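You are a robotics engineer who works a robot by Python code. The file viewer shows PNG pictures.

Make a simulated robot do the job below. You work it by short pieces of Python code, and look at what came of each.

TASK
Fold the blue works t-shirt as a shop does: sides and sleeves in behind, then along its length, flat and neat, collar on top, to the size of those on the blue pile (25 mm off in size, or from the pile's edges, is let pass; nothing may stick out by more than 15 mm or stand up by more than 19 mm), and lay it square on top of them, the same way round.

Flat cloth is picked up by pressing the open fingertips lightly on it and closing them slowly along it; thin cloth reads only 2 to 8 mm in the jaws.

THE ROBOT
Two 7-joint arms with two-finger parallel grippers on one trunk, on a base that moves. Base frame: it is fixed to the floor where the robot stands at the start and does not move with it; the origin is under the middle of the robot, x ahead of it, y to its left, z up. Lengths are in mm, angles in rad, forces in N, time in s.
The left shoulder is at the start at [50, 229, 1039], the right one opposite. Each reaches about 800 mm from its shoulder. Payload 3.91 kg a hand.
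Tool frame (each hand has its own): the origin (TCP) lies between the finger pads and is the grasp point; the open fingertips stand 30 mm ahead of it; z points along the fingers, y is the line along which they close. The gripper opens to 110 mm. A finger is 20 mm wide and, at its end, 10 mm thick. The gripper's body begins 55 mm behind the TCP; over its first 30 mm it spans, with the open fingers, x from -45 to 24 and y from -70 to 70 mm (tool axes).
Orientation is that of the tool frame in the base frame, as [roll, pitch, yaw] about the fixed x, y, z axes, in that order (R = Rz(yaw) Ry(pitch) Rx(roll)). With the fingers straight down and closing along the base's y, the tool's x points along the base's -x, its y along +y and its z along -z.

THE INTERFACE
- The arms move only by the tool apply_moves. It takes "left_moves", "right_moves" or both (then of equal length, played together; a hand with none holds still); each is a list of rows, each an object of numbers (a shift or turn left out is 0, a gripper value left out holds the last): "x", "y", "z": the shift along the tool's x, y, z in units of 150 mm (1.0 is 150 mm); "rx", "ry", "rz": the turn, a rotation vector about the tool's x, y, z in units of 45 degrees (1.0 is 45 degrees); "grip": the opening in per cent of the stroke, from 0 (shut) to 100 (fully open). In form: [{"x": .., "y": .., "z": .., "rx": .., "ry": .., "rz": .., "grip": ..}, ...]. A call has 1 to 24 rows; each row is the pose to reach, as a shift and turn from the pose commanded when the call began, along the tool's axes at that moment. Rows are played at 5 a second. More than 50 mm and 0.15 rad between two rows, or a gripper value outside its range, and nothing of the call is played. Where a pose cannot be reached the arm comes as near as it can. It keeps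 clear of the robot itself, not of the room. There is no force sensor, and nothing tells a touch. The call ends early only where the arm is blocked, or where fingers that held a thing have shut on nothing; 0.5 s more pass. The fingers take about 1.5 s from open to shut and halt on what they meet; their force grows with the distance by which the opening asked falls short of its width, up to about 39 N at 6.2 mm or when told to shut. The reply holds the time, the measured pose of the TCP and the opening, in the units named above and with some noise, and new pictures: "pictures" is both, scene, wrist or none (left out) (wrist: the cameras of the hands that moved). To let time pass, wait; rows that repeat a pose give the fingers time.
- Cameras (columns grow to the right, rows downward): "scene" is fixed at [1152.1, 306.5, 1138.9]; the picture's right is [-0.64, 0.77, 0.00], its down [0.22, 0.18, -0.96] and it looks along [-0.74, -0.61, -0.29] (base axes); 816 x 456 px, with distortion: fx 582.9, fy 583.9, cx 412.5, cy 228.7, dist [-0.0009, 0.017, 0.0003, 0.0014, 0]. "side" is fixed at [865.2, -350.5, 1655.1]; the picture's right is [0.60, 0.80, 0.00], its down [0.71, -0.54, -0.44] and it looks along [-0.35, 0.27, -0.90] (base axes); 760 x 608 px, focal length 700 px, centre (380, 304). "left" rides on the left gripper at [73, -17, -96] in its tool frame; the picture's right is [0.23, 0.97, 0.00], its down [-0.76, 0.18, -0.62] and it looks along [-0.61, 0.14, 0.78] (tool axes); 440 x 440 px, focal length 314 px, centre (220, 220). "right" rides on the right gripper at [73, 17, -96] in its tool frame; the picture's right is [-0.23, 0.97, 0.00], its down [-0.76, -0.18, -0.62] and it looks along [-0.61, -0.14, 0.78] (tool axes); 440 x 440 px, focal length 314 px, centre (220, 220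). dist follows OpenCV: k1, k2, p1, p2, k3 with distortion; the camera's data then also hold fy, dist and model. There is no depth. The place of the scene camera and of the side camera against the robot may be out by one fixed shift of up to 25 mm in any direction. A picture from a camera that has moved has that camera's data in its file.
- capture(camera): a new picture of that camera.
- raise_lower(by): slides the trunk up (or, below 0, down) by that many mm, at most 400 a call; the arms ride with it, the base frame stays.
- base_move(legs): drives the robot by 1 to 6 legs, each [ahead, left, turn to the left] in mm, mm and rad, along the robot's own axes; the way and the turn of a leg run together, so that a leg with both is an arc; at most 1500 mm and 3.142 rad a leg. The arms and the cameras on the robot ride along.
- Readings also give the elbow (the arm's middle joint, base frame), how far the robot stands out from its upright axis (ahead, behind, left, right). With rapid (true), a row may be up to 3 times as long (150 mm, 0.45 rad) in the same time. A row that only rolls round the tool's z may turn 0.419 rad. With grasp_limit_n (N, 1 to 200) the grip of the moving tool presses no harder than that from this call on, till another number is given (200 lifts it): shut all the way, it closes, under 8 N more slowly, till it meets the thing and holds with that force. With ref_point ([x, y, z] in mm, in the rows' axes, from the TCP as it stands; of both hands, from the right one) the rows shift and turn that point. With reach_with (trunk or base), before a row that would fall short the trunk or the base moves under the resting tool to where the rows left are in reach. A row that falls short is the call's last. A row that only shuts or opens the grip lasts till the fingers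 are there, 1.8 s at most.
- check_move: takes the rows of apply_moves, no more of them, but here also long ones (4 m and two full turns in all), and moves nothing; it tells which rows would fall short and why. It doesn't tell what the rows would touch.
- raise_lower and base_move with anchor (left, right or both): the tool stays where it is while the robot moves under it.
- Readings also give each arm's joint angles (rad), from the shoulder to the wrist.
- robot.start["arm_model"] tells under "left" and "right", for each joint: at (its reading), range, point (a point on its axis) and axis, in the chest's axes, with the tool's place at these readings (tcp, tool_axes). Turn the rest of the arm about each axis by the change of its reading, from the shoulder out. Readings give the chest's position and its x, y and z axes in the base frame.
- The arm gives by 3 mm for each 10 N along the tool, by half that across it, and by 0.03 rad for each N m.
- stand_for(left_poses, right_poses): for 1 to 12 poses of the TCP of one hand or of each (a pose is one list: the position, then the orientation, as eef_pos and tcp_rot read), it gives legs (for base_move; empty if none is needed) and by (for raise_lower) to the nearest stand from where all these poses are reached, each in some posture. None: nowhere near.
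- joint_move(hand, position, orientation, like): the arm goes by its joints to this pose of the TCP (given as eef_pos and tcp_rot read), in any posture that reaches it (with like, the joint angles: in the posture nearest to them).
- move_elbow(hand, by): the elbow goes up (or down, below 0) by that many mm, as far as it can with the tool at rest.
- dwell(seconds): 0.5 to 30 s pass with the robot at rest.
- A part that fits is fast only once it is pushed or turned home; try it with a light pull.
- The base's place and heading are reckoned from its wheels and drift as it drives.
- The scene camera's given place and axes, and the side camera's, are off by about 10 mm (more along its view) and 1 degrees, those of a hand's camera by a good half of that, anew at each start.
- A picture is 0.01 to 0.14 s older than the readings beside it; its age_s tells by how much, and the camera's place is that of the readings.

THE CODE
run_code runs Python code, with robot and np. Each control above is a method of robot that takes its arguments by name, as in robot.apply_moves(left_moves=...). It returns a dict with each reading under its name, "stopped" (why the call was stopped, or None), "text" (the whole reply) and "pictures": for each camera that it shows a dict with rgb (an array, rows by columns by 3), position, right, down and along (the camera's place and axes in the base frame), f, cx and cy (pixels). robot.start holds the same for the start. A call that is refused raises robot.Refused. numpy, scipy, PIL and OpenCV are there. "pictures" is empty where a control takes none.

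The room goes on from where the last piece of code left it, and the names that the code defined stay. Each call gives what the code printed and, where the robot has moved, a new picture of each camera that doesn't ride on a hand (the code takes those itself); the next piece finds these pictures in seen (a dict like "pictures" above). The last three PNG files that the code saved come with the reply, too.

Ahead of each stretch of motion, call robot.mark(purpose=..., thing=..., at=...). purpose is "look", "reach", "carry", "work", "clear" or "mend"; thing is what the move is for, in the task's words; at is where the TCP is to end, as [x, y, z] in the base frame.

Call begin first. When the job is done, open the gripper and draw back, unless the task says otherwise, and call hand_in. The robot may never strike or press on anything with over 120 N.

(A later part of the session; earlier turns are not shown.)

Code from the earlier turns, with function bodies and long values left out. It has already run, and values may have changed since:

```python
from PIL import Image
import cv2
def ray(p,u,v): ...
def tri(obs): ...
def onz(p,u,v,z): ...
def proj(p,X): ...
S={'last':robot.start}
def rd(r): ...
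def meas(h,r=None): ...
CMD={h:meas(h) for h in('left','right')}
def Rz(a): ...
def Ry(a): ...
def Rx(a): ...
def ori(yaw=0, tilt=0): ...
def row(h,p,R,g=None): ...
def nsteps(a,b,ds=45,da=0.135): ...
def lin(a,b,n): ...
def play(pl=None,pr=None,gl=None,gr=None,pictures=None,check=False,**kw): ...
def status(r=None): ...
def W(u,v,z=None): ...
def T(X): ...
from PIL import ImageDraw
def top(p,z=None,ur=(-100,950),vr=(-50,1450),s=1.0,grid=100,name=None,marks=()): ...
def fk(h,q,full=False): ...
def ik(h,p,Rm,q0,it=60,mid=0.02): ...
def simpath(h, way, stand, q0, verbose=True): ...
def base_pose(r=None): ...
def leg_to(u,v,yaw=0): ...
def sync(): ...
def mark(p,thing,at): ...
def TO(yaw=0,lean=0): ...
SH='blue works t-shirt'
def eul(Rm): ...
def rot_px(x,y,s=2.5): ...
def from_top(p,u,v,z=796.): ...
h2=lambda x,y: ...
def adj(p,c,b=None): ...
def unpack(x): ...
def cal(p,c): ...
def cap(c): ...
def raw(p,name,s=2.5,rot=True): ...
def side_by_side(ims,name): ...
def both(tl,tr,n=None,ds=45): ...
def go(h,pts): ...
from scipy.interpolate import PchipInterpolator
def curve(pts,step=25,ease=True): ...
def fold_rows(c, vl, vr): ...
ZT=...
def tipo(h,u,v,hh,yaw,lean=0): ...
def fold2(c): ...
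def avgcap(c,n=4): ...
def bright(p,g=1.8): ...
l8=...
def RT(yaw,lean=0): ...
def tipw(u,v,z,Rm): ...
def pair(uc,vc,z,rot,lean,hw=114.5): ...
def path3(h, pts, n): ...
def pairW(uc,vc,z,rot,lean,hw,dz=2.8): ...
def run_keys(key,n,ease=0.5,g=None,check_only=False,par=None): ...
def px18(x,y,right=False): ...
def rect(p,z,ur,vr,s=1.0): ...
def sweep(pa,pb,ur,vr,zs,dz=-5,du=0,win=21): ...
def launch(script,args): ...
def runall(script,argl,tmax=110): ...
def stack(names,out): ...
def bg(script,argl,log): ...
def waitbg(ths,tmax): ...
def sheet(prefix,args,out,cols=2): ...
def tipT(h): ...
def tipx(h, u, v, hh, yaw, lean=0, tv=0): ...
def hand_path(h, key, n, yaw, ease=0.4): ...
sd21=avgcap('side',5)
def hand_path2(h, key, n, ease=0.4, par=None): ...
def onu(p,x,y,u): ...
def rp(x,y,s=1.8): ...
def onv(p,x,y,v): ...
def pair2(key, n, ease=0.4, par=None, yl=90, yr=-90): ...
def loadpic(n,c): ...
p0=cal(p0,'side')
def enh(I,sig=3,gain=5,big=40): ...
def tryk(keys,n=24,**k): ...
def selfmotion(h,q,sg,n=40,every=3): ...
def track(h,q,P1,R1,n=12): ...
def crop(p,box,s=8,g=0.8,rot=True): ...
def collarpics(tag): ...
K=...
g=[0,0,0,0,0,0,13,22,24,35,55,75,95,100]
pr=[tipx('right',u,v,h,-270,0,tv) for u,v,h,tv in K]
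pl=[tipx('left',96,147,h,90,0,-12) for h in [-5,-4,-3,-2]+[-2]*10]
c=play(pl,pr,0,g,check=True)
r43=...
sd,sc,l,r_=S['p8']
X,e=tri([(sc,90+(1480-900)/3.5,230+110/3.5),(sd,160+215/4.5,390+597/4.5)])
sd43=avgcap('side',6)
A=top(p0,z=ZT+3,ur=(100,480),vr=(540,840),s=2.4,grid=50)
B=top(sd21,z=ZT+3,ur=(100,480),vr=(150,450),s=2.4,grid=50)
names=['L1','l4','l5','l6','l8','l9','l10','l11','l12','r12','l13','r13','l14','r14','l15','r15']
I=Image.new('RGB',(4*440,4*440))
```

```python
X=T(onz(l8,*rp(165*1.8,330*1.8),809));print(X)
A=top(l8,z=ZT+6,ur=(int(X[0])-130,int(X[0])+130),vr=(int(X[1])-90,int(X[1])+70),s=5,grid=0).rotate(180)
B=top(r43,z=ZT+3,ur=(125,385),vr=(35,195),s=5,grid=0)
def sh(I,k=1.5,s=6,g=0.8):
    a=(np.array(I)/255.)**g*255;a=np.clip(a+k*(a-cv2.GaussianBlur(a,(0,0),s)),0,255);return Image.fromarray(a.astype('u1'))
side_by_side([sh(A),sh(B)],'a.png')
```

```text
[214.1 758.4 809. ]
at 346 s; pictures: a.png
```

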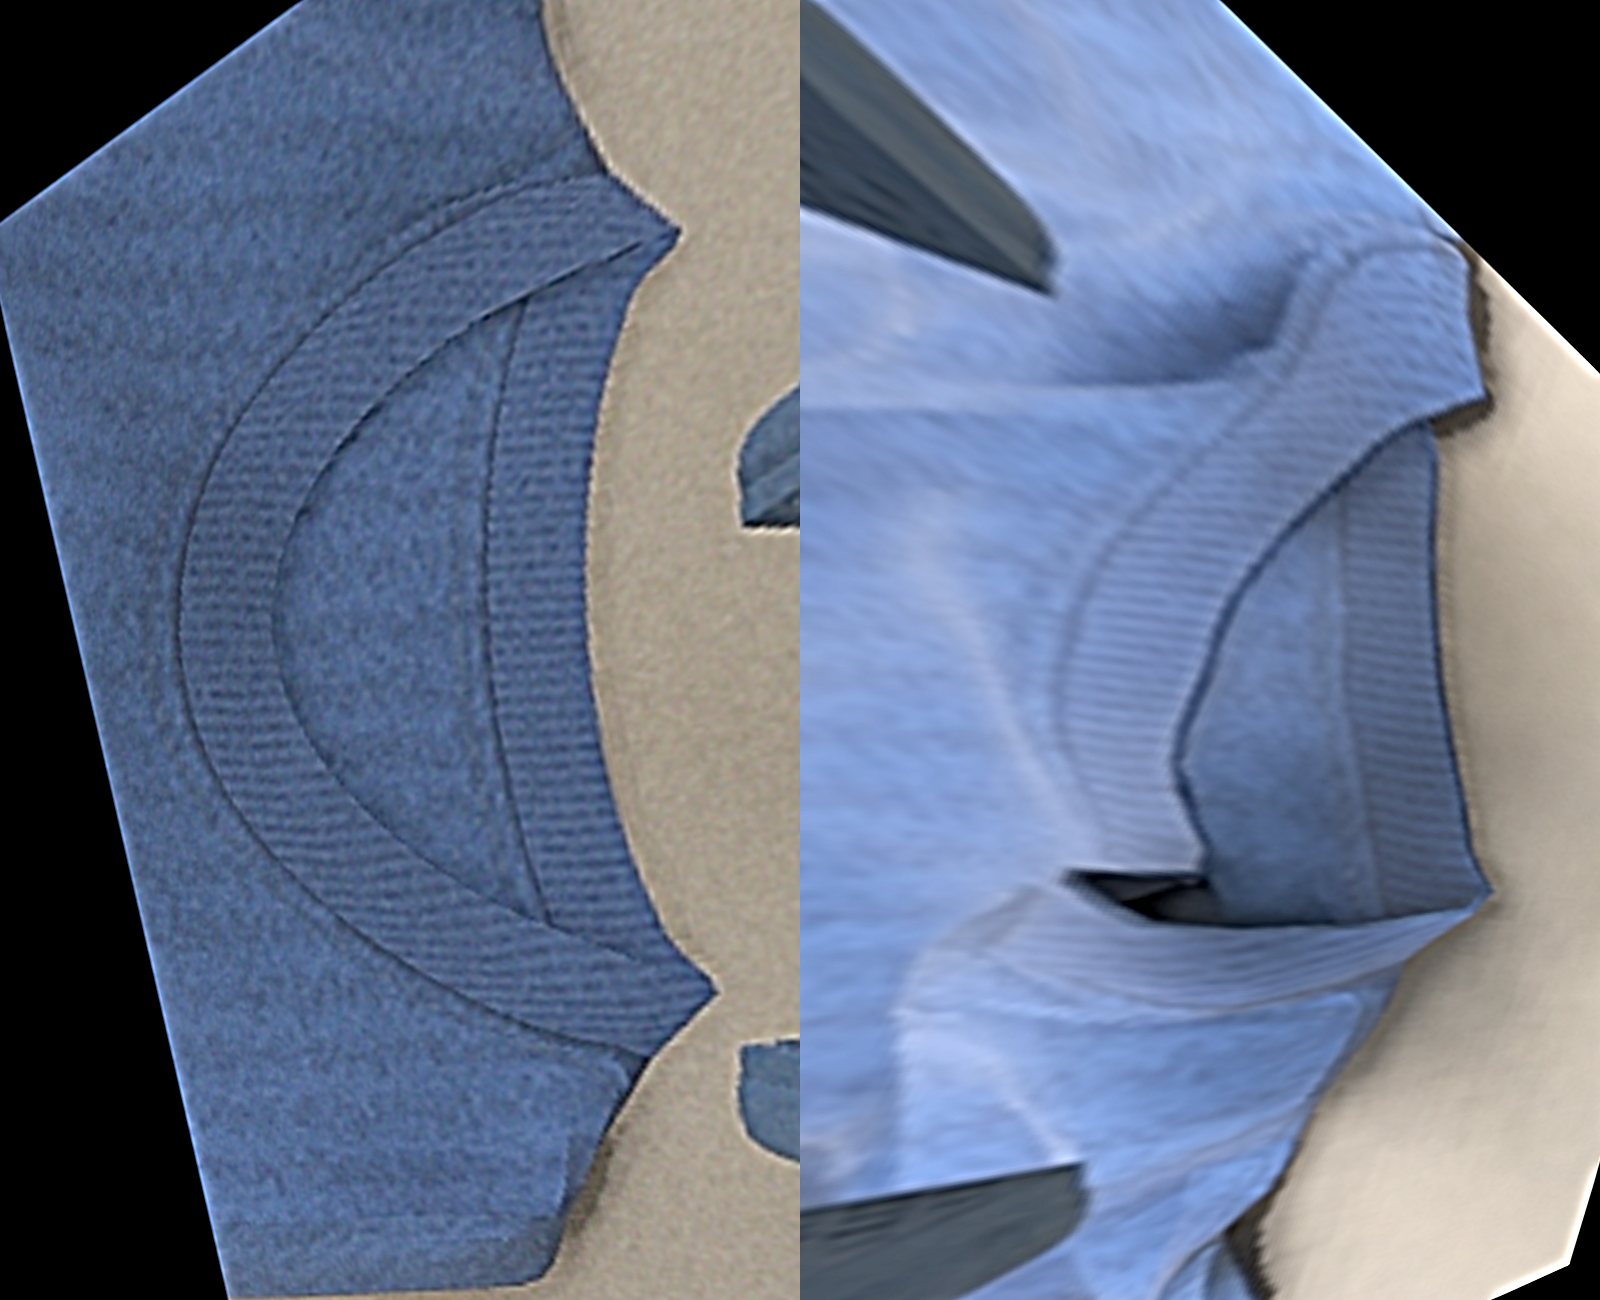

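```python
t1=tipx('right',290,85,95,-185,2,17);t2=tipx('right',345,120,80,-92,6,10)
pr=lin(CMD['right'],t1,nsteps(CMD['right'],t1,45,0.145));pr2=lin(t1,t2,nsteps(t1,t2,45,0.145))
print(len(pr),len(pr2))
mark('mend','collar of the '+SH,t2[0])
if len(pr)+len(pr2)<=24:
    g=list(np.linspace(95,30,len(pr)+len(pr2)))
    c=play(None,pr+pr2,None,g,check=True);print(c)
    if 'fall short' not in c: r=play(None,pr+pr2,None,g)
else:
    r=play(None,pr,None,list(np.linspace(95,60,len(pr))));r=play(None,pr2,None,list(np.linspace(58,30,len(pr2))))
status()
r44=avgcap('right',6)
side_by_side([top(r44,z=ZT+8,ur=(150,460),vr=(20,260),s=3,grid=50),raw(r44,None,2.1)],'b.png')
```

```text
11 12
right hand would fall short: row 23 (row 23: joint 3, 7 at its end (1 is at the shoulder); short by 2.0 mm and 1.466 rad; another posture of the arm reaches the last pose; with reach_with the robot looks for a place from which the rows are in reach)
left [ 545.6 -350.9  836.9] err [ 1.  -1.1  3.6] ang 0.007 grip 3.1 q [1.08, -0.243, -1.88, 1.145, -1.946, 1.016, -0.045] elb [627.0, -40.9, 1130.1]
right [ 630.8 -485.5  869.8] err [ 1.3 -0.4  0.8] ang 0.01 grip 109.6 q [0.848, 0.941, -1.297, 1.257, -1.115, 1.033, 1.527] elb [319.0, -571.2, 1148.0]
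t 346.4 base [289.4, -60.9, -0.35] chest [289.7, -61.8, 1274.9]
at 346 s; pictures: scene, side, b.png
```

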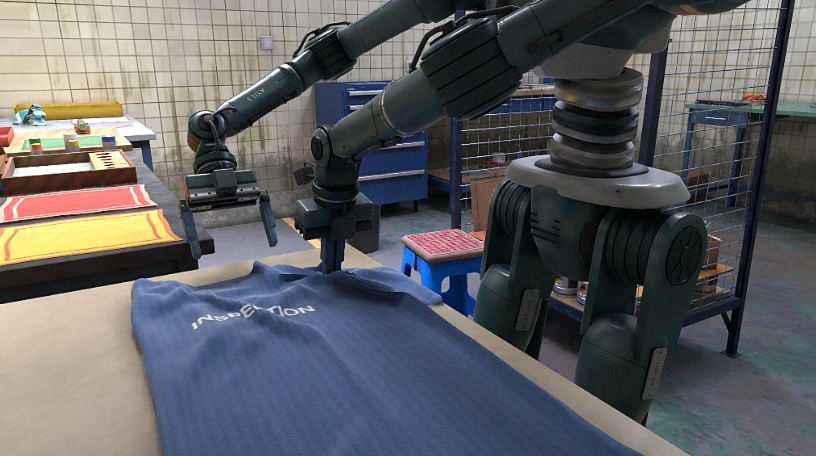

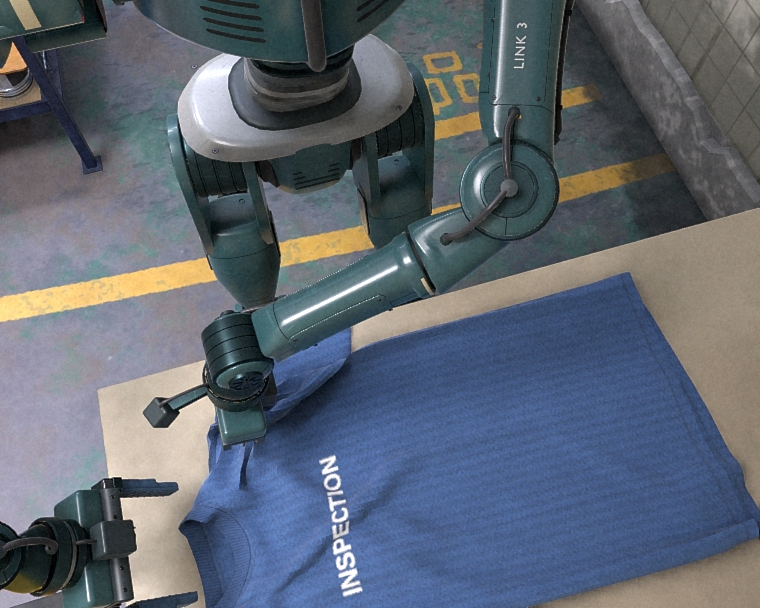

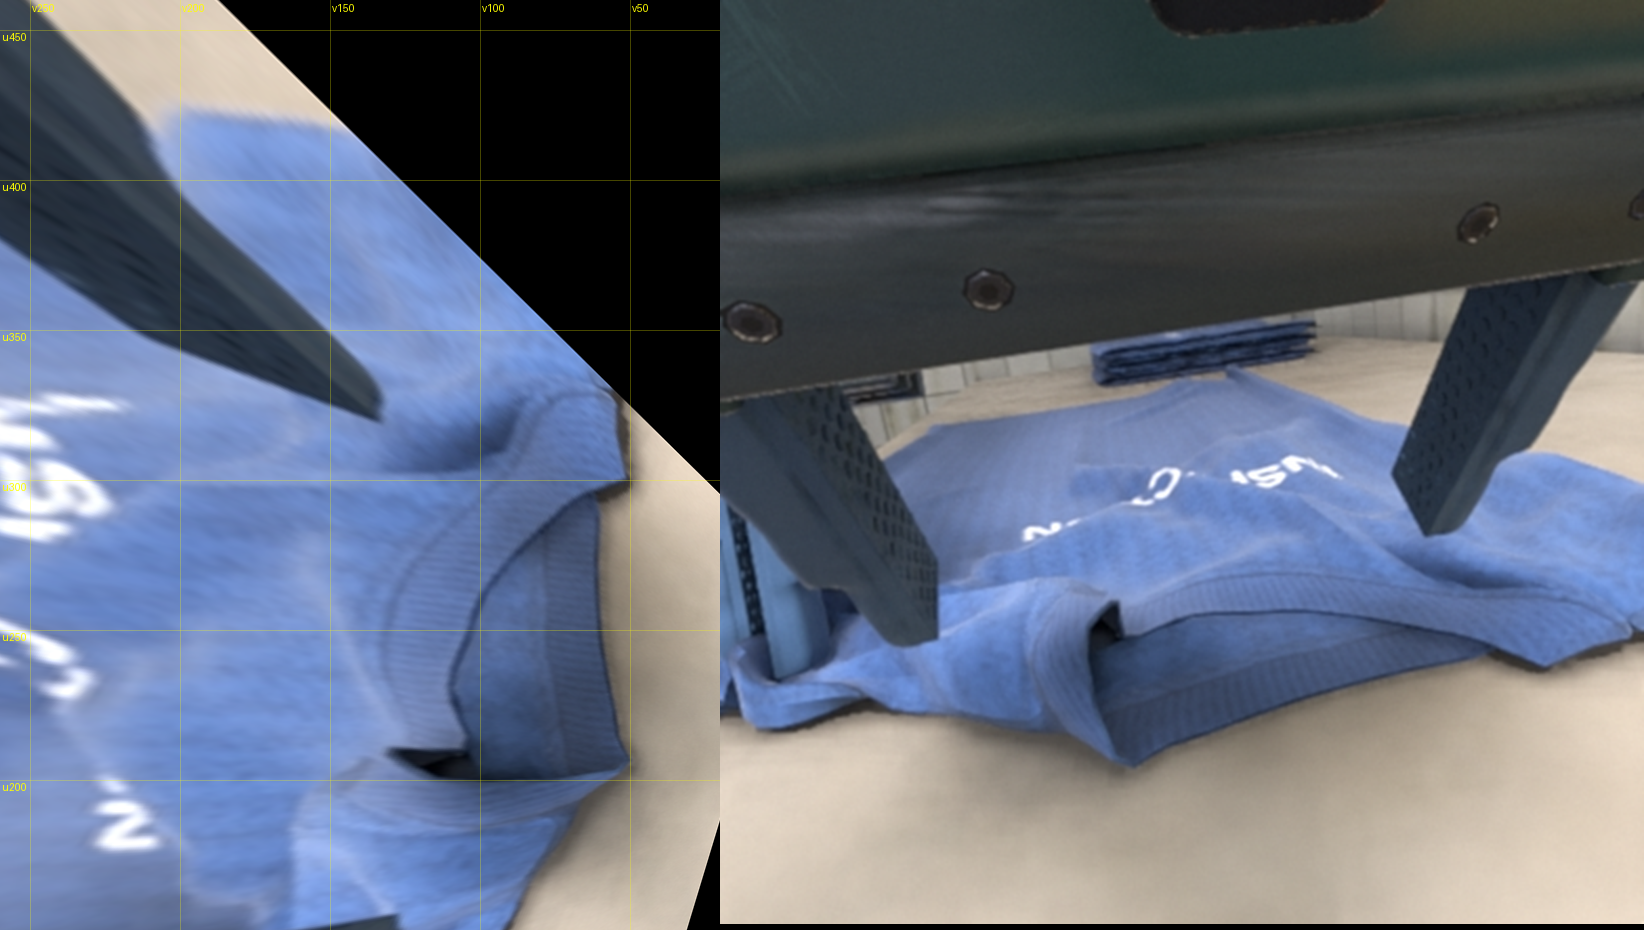

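```python
r=play(None,pr,None,list(np.linspace(95,60,len(pr))));r=play(None,pr2,None,list(np.linspace(58,30,len(pr2))))
status()
r44=avgcap('right',6)
side_by_side([top(r44,z=ZT+8,ur=(150,460),vr=(20,260),s=3,grid=50),raw(r44,None,2.1)],'b.png')
```

```text
left [ 545.5 -350.9  836.9] err [ 0.9 -1.1  3.6] ang 0.007 grip 3.1 q [1.08, -0.243, -1.88, 1.145, -1.946, 1.018, -0.045] elb [627.0, -40.9, 1130.1]
right [ 763.7 -470.6  909.8] err [ 1.1 -0.5 -0.3] ang 0.007 grip 33.1 q [1.19, 0.564, -1.477, 1.061, -1.691, 1.145, -1.077] elb [445.1, -521.1, 1175.0]
t 351.9 base [289.4, -60.9, -0.35] chest [289.8, -61.7, 1274.6]
at 352 s; pictures: scene, side, b.png
```

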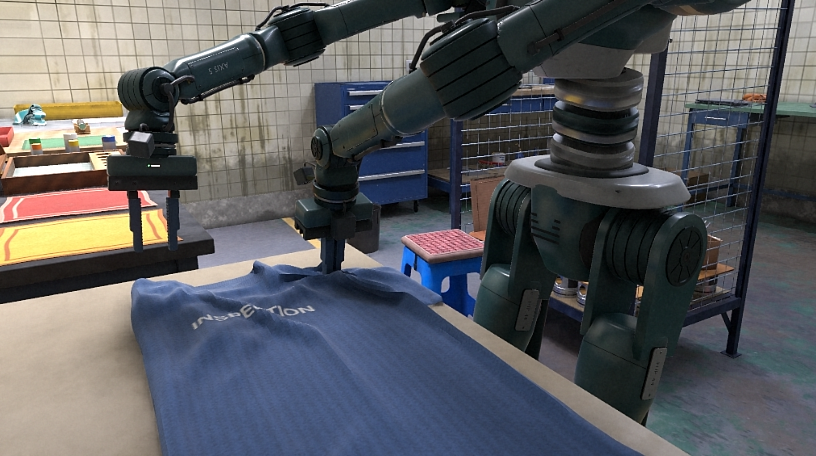

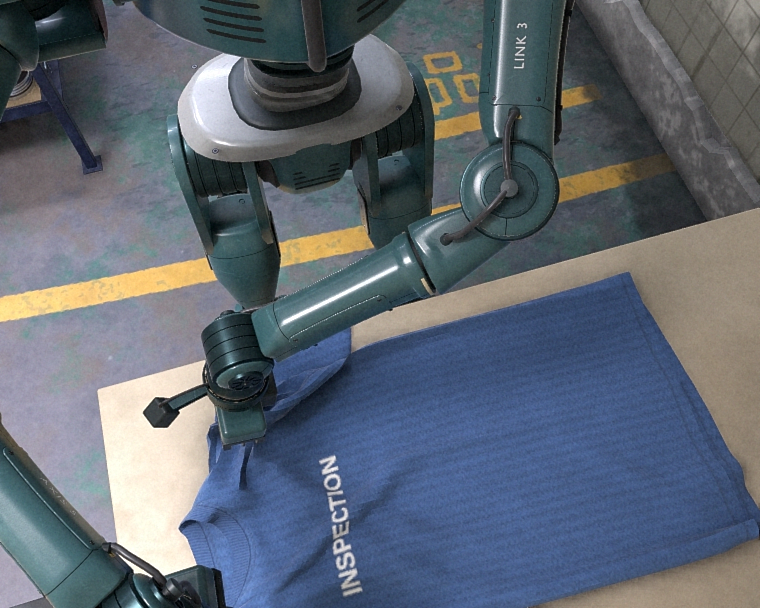

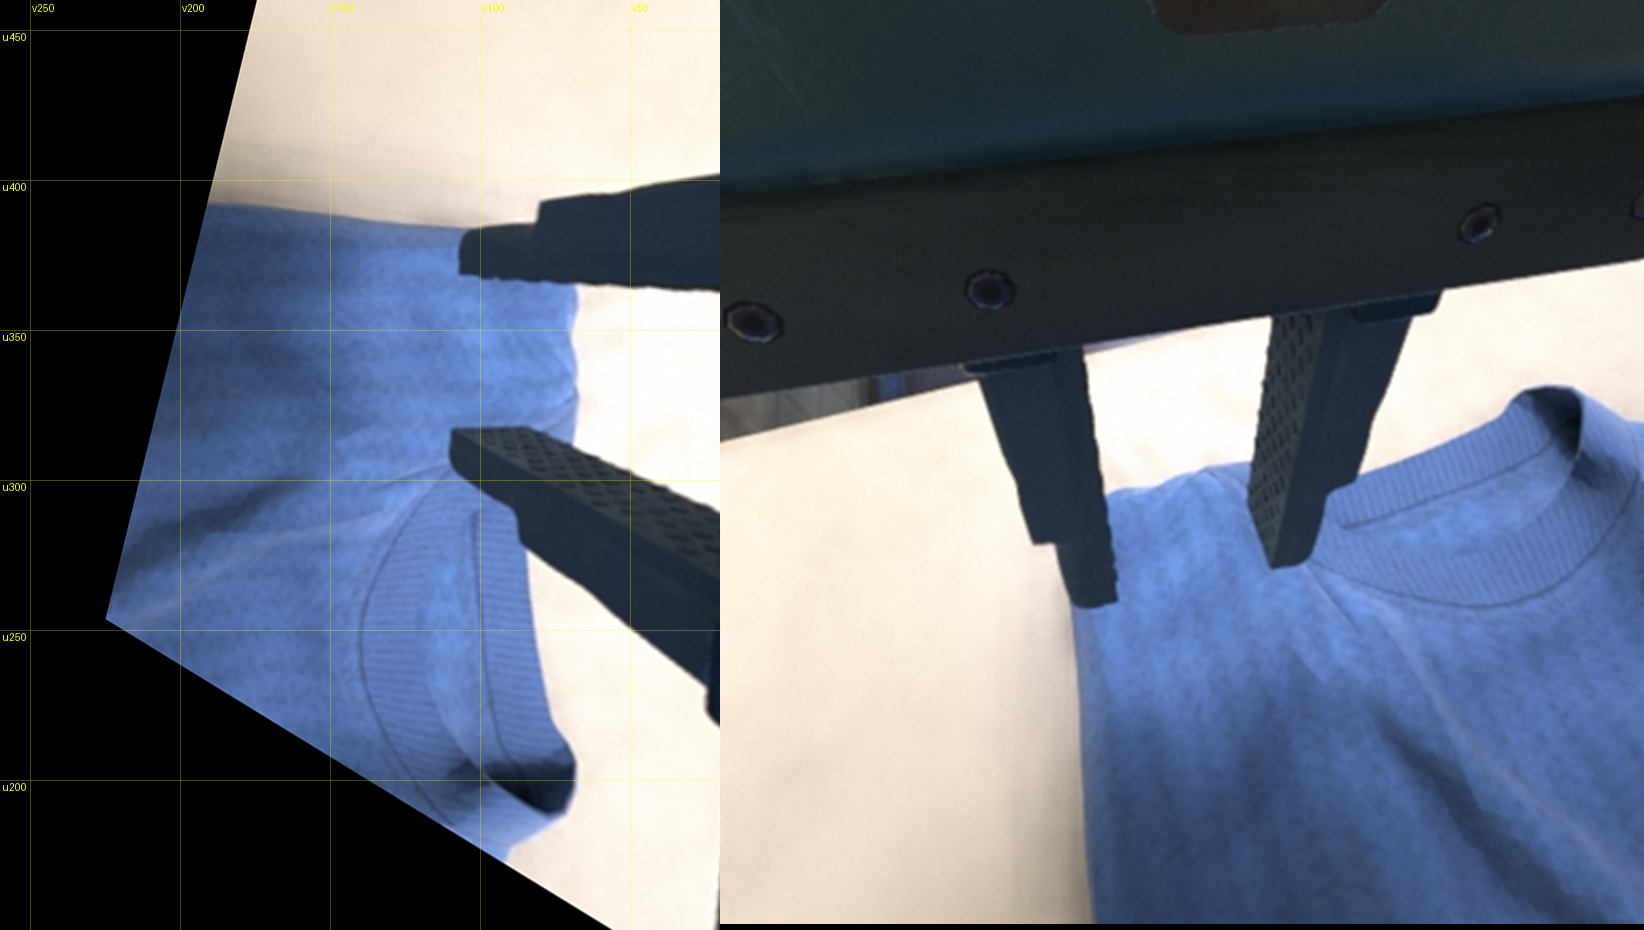

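```python
from scipy.signal import find_peaks
from scipy.ndimage import gaussian_filter1d as gf
def ribs(p,pts,z,half=4):
    pts=np.array(pts,float);d=np.r_[0,np.cumsum(np.linalg.norm(np.diff(pts,axis=0),axis=1))];s=np.arange(0,d[-1],0.2)
    C=PchipInterpolator(d,pts)(s);acc=0
    for o in np.linspace(-half,half,9):
        X=np.array([W(c[0],c[1]+o,z) for c in C]);uv=proj(p,X)
        acc=acc+cv2.remap(p['rgb'][...,2].astype('f4'),uv[:,0].astype('f4')[None],uv[:,1].astype('f4')[None],cv2.INTER_CUBIC)[0]
    y=gf(acc,2)-gf(acc,10);pk,_=find_peaks(-y,distance=9)
    return s[pk],y
r44=avgcap('right',20)
a,y=ribs(r44,[(205,80),(225,88),(250,92),(285,93)],807);print('now',len(a),np.round(np.diff(a),1))
a,y=ribs(r43,[(208,68),(225,71),(250,74),(290,74)],806);print('now b',len(a),np.round(np.diff(a),1))
X0=np.array([214,758])
def oldpt(x,y): return (X0[0]-130+y/5, X0[1]-90+x/5)
a,y=ribs(l8,[oldpt(600,270),oldpt(555,420),oldpt(540,600),oldpt(560,790),oldpt(610,930)],809,3);print('old',len(a),np.round(np.diff(a),1))
sh(top(r44,z=ZT+4,ur=(160,400),vr=(50,170),s=6,grid=0),1.2,8).save('a.png')
```

```text
now 23 [4.  3.6 3.8 3.8 3.8 3.4 3.2 3.8 3.2 3.2 3.2 3.4 3.2 3.2 3.6 3.4 3.  3.4 3.2 3.  3.6 3. ]
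now b 24 [3.8 3.2 3.4 3.4 3.2 3.4 3.4 3.2 3.4 3.4 3.  3.4 3.2 3.  3.2 3.2 3.2 3.  3.4 3.2 3.2 3.2 3.2]
old 39 [3.6 3.6 3.8 3.4 3.8 3.2 3.8 3.4 3.8 3.2 3.4 3.4 3.6 3.2 3.4 3.4 3.2 3.6 3.2 3.4 3.6 3.2 3.4 3.2 3.4 3.2 3.6 3.2 3.4 3.6 3.2 3.6 3.4 3.6 3.2 3.8 3.4
 3.6]
at 352 s; pictures: a.png
```

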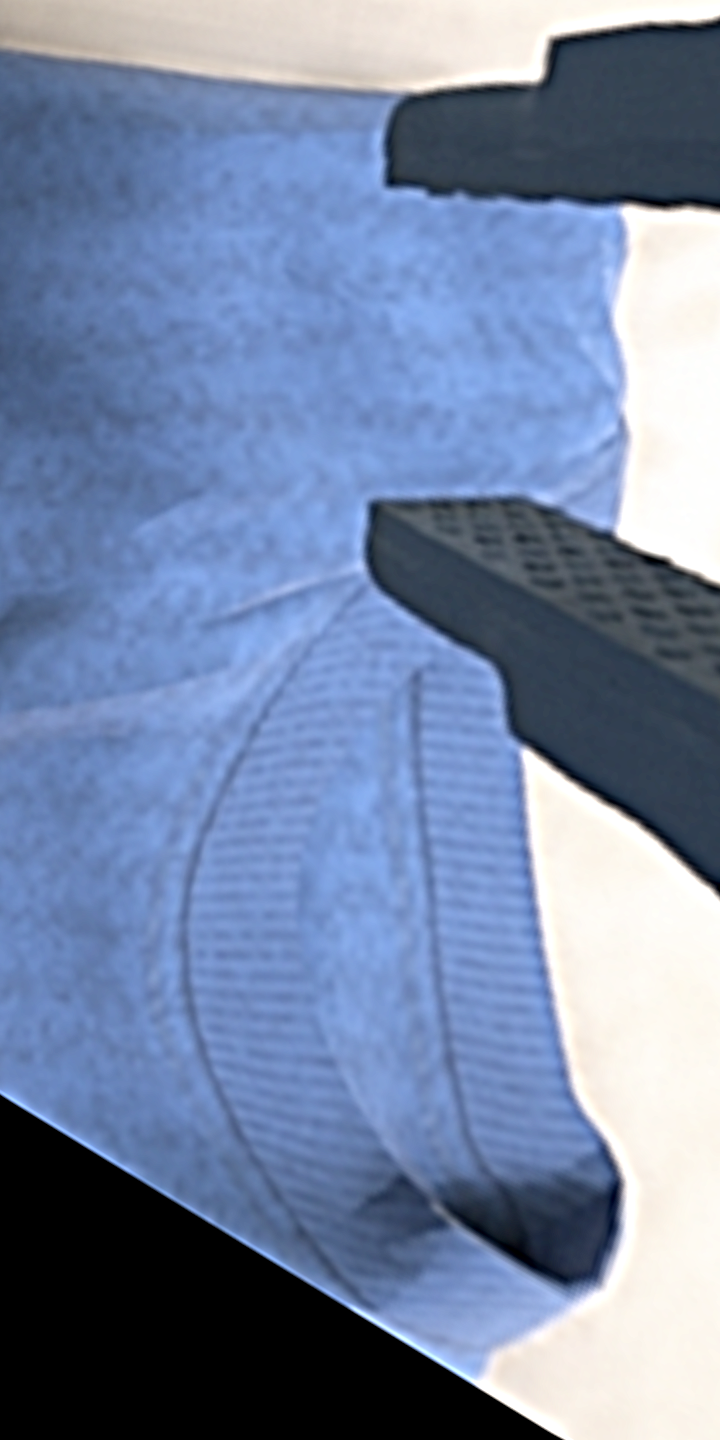

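```python
pl=[];gl=[]
for g in [13,20,28,36,43]:
    pl.append(tipx('left',96-(g*1.1-4)/2,147,-1,90,0,-12));gl.append(g)
pl+=[tipx('left',73,147,-1,90,0,-12),tipx('left',70,148,25,90,0,-12)];gl+=[43,43]
pl+=hand_path2('left',[(70,148,25,90,0,-12),(75,190,85,90,0,-12),(105,400,115,90,0,-6),(145,620,110,90,0,0),(155,690,85,90,0,0)],17,par=[0,0.6,2.2,3.8,4.5],ease=0.35);gl+=[43]*17
pr=[CMD['right']]*12+hand_path2('right',[(345,120,80,-92,6,10),(260,135,110,-90,3,8),(165,150,95,-90,0,5)],12,par=[0,1,2],ease=0.7);gr=[30]*12+[43]*12
c=play(pl,pr,gl,gr,check=True);print(c)
if 'fall short' not in c:
    mark('clear',SH,pl[-1][0])
    r=play(pl,pr,gl,gr);status()
    sd45=avgcap('side',3);l45=avgcap('left',3);r45=avgcap('right',6)
    top(sd45,z=ZT+3,ur=(-30,460),vr=(40,800),s=2.2,grid=50,name='a.png')
    side_by_side([top(l45,z=ZT+4,ur=(0,330),vr=(600,800),s=3,grid=50),top(r45,z=ZT+6,ur=(0,330),vr=(30,260),s=3,grid=50)],'b.png')
    raw(r45,'c.png',3)
```

```text
every row is in reach
left [783.4 134.7 920.5] err [-0.2  0.3 -0.5] ang 0.005 grip 46.8 q [1.473, 1.189, -2.0, 1.833, -1.752, 1.079, -0.871] elb [635.0, 353.9, 1254.9]
right [ 608.4 -379.4  925.1] err [ 0.9 -0.5 -0.5] ang 0.005 grip 47.2 q [1.168, 0.855, -1.595, 1.873, -1.881, 1.264, -0.518] elb [371.1, -570.9, 1190.0]
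t 357.2 base [289.4, -60.9, -0.35] chest [290.0, -62.5, 1275.7]
at 357 s; pictures: scene, side, a.png, b.png, c.png
```

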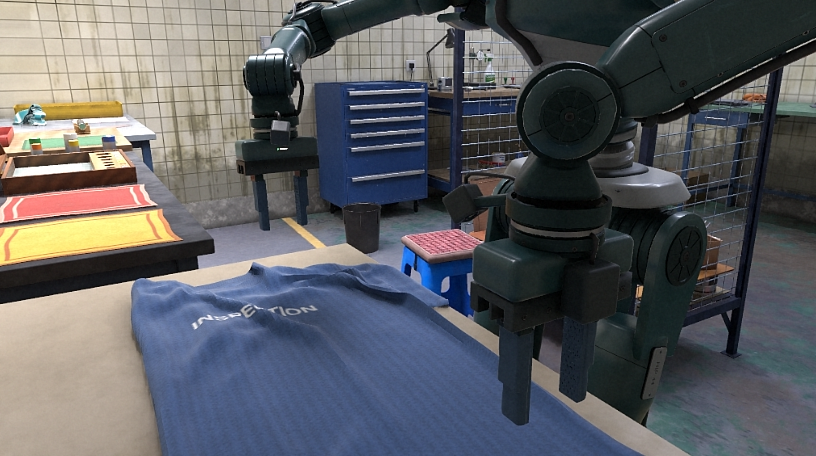

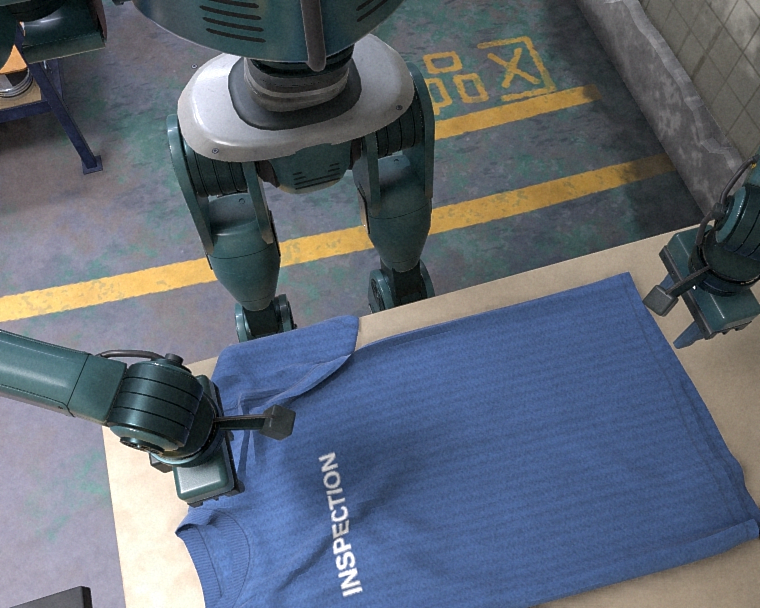

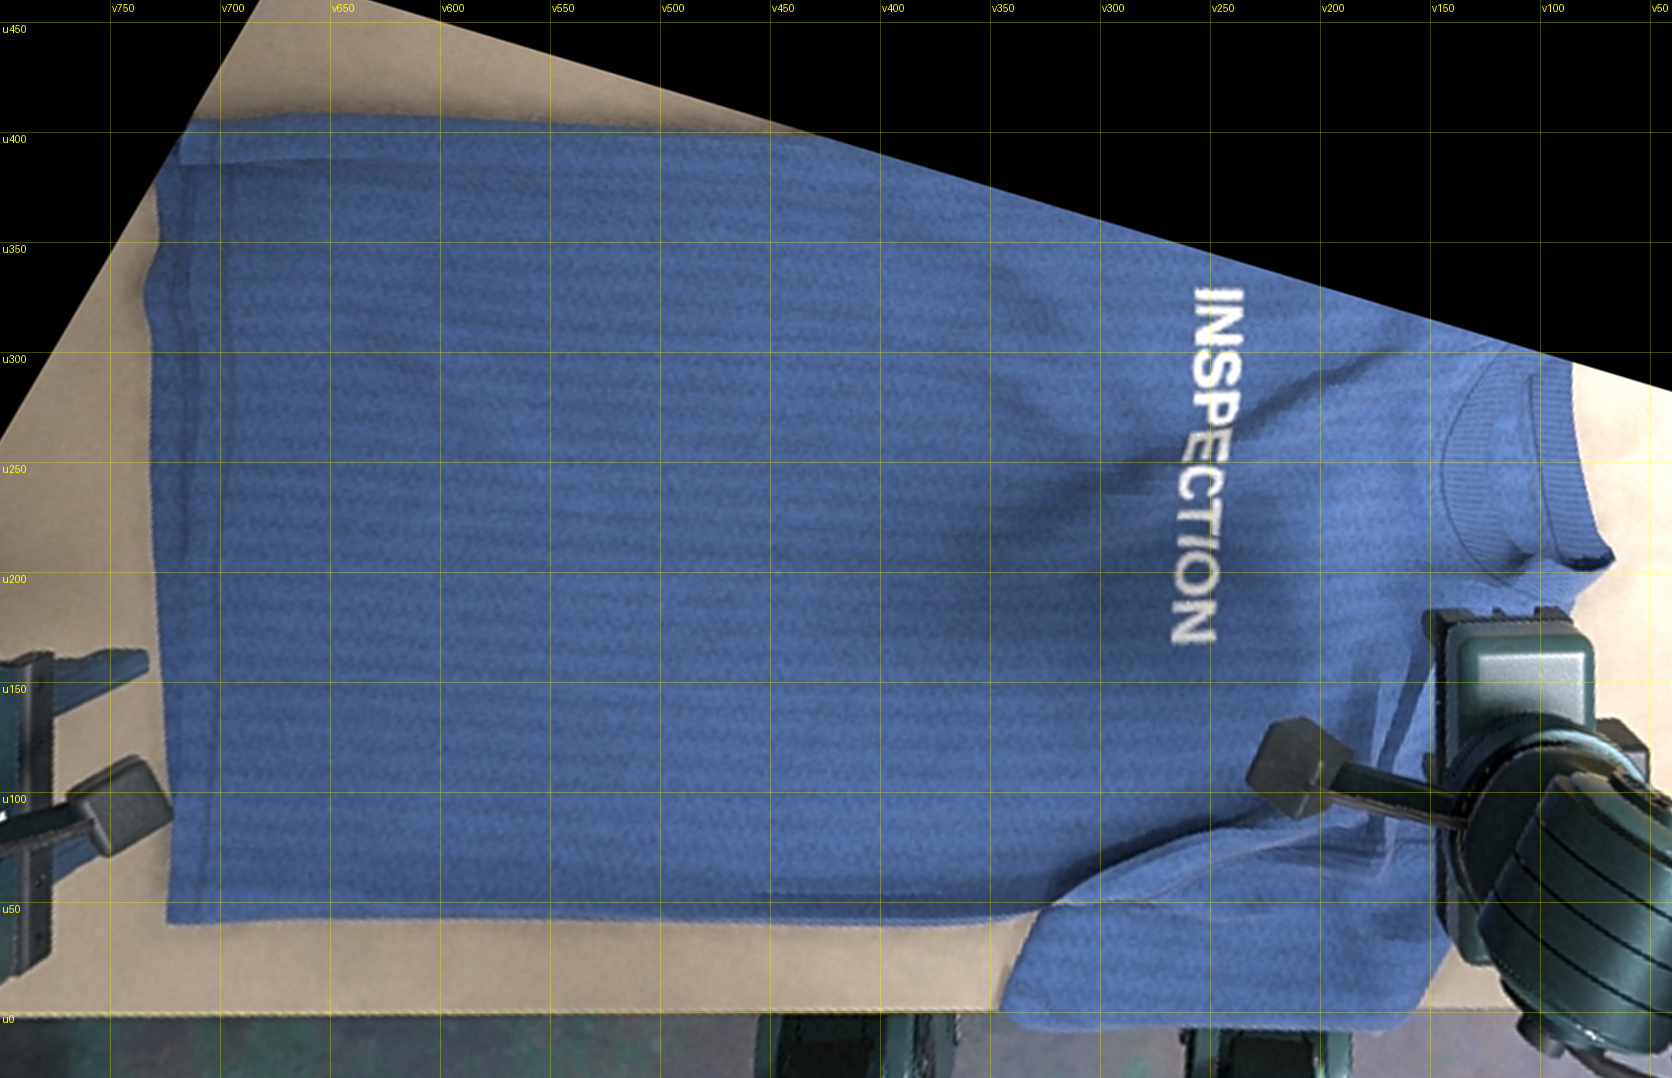

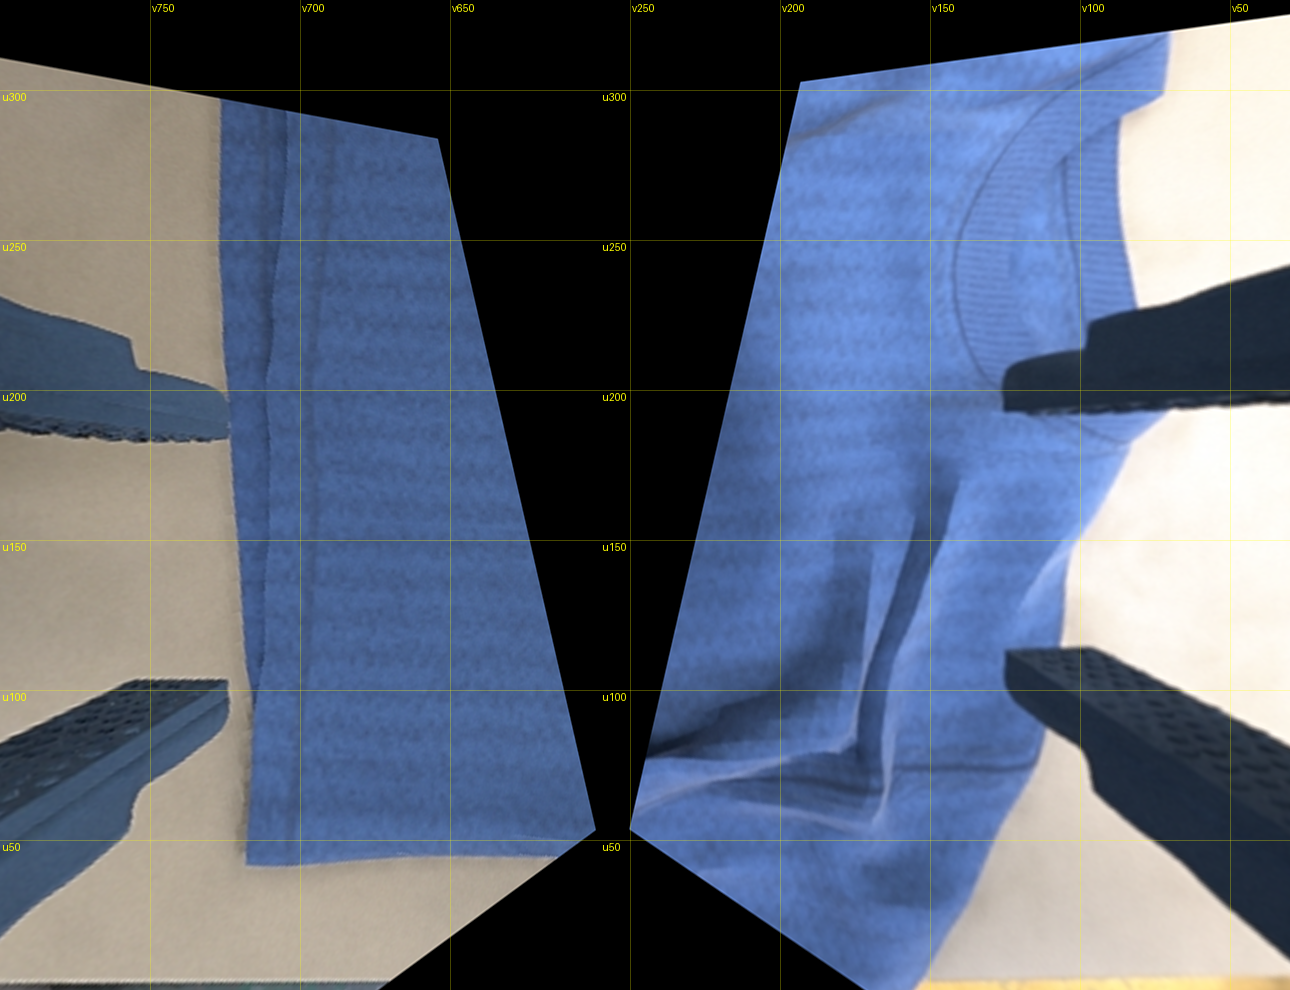

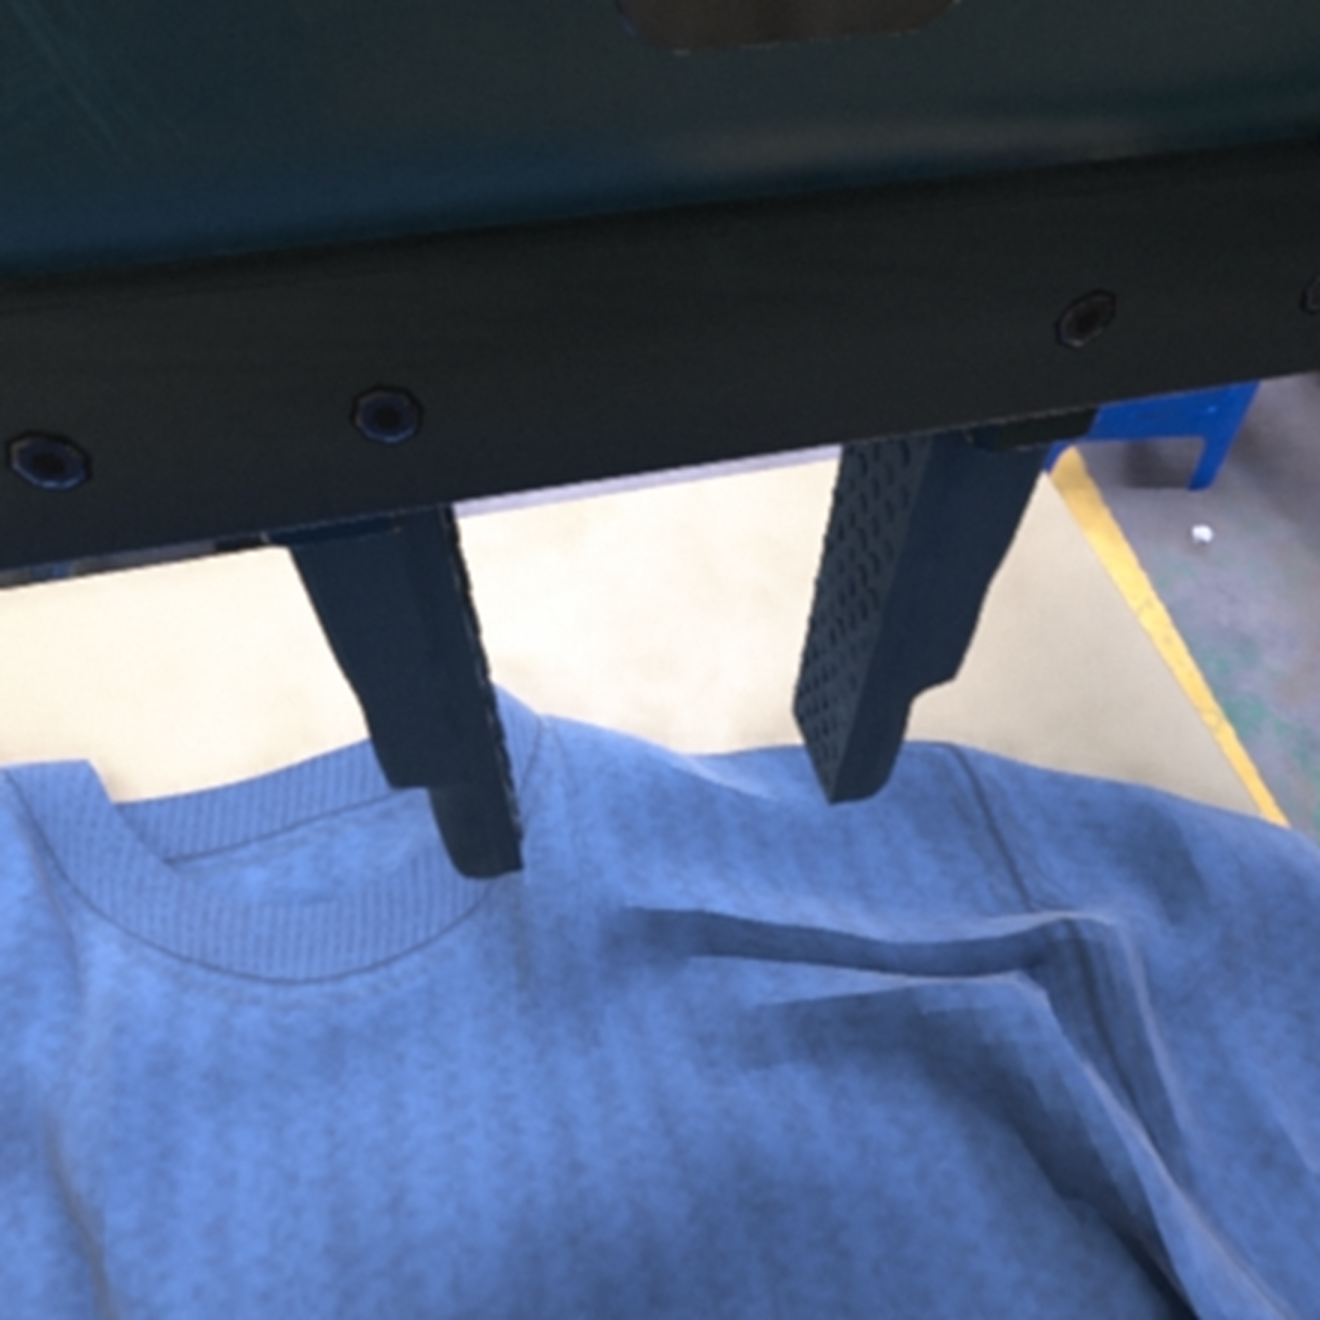

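```python
yr=-98
pr=hand_path2('right',[(165,150,95,-90,0,5),(148,128,45,-95,0,1),(144,123,14,yr,0,0),(144,123,-2.5,yr,0,0)],6,par=[0,1,2,2.7],ease=0.2)
pl=hand_path2('left',[(155,690,85,90,0,0),(152,693,40,90,0,0),(152,693,14,90,0,0),(152,693,-2.5,90,0,0)],6,par=[0,1,2,2.7],ease=0.2)
g=[43]*6+[37,32,26,20,14,0,0,0]
pr+=[pr[-1]]*8;pl+=[pl[-1]]*8
c=play(pl,pr,g,g,check=True);print(c)
if 'fall short' not in c:
    mark('reach',SH,pl[-1][0])
    r=play(pl,pr,g,g);status()
    l46=avgcap('left',2);r46=avgcap('right',2)
    side_by_side([raw(l46,None,1.8),raw(r46,None,1.8)],'c.png')
```

```text
every row is in reach
left [782.2 137.8 835.8] err [ 0.3 -0.4  2.3] ang 0.005 grip 3.9 q [1.307, 1.056, -2.065, 1.644, -1.801, 0.869, -0.866] elb [655.9, 325.9, 1222.8]
right [ 581.1 -394.4  830.6] err [1.7 0.3 2.4] ang 0.008 grip 4.7 q [1.0, 0.812, -1.674, 1.745, -2.087, 1.147, -0.368] elb [364.1, -558.0, 1151.0]
t 366.8 base [289.4, -60.9, -0.35] chest [289.4, -61.9, 1275.8]
at 367 s; pictures: scene, side, c.png
```

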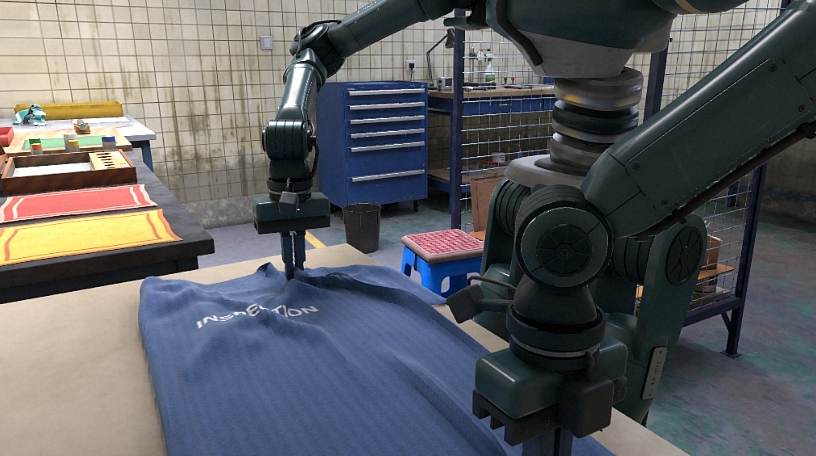

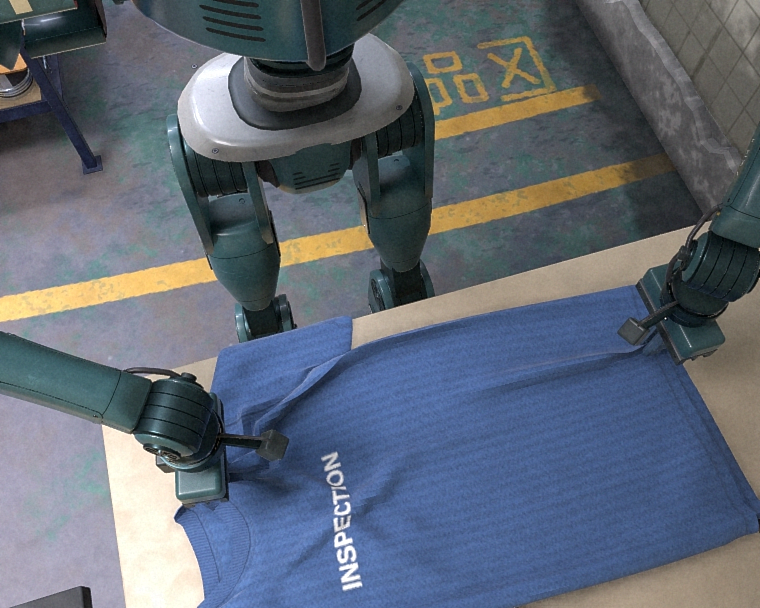

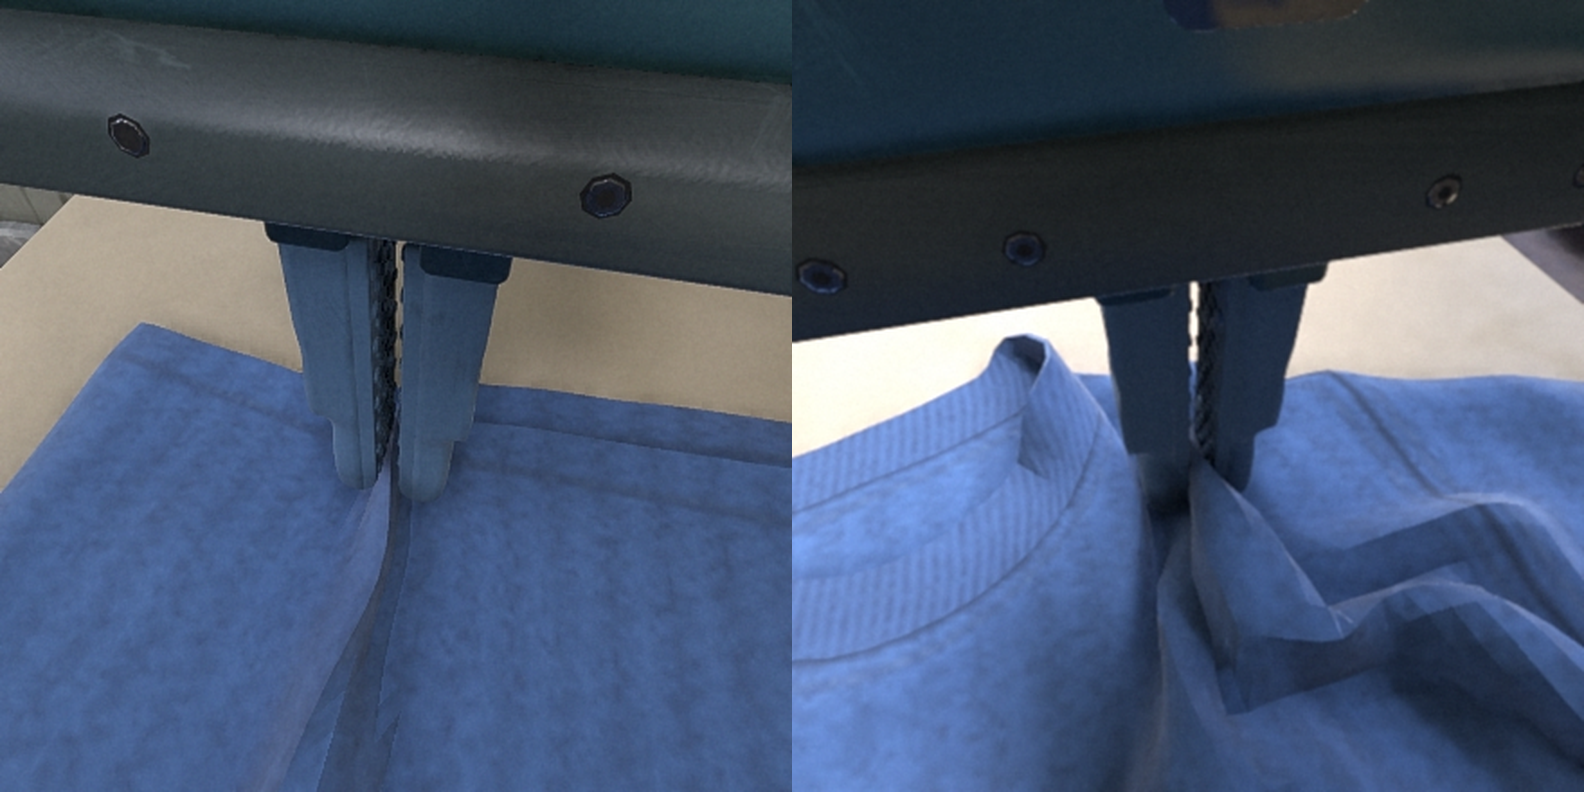

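```python
par=[0,0.6,1.6,2.6,3.6,4.4]
pl=hand_path2('left',[(152,693,-2.5,90,0,0),(154,698,45,90,0,0),(185,710,160,90,5,0),(235,715,290,90,14,0),(270,716,430,90,24,0),(280,716,545,90,32,0)],22,par=par)
pr=hand_path2('right',[(144,123,-2.5,-98,0,0),(147,116,50,-95,0,0),(182,104,165,-91,5,0),(235,100,295,-90,14,0),(270,100,435,-90,24,0),(280,100,550,-90,32,0)],22,par=par)
c=play(pl,pr,0,0,check=True);print(c)
if 'fall short' not in c:
    mark('work',SH,pl[-1][0])
    r=play(pl,pr,0,0);status()
    sc47=avgcap('scene',2);l47=avgcap('left',2);r47=avgcap('right',2)
    Image.fromarray(np.clip((sc47['rgb'][0:456,80:620]/255.)**0.7*255,0,255).astype('u1')).resize((1350,1140),Image.LANCZOS).save('b.png')
    side_by_side([raw(l47,None,1.8),raw(r47,None,1.8)],'c.png')
```

```text
every row is in reach
left [ 894.4  121.  1376. ] err [-0.7 -0.5 -0.4] ang 0.005 grip 3.9 q [2.194, 1.086, -1.548, 1.541, -1.543, 1.653, -1.108] elb [630.2, 339.1, 1370.0]
right [ 685.3 -456.4 1375.8] err [ 0.9  1.  -0.3] ang 0.002 grip 4.3 q [1.943, 0.789, -1.203, 1.655, -1.686, 1.813, -0.742] elb [387.0, -562.0, 1365.1]
t 371.7 base [289.4, -60.9, -0.35] chest [290.1, -62.4, 1274.5]
at 373 s; pictures: scene, side, b.png, c.png
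```

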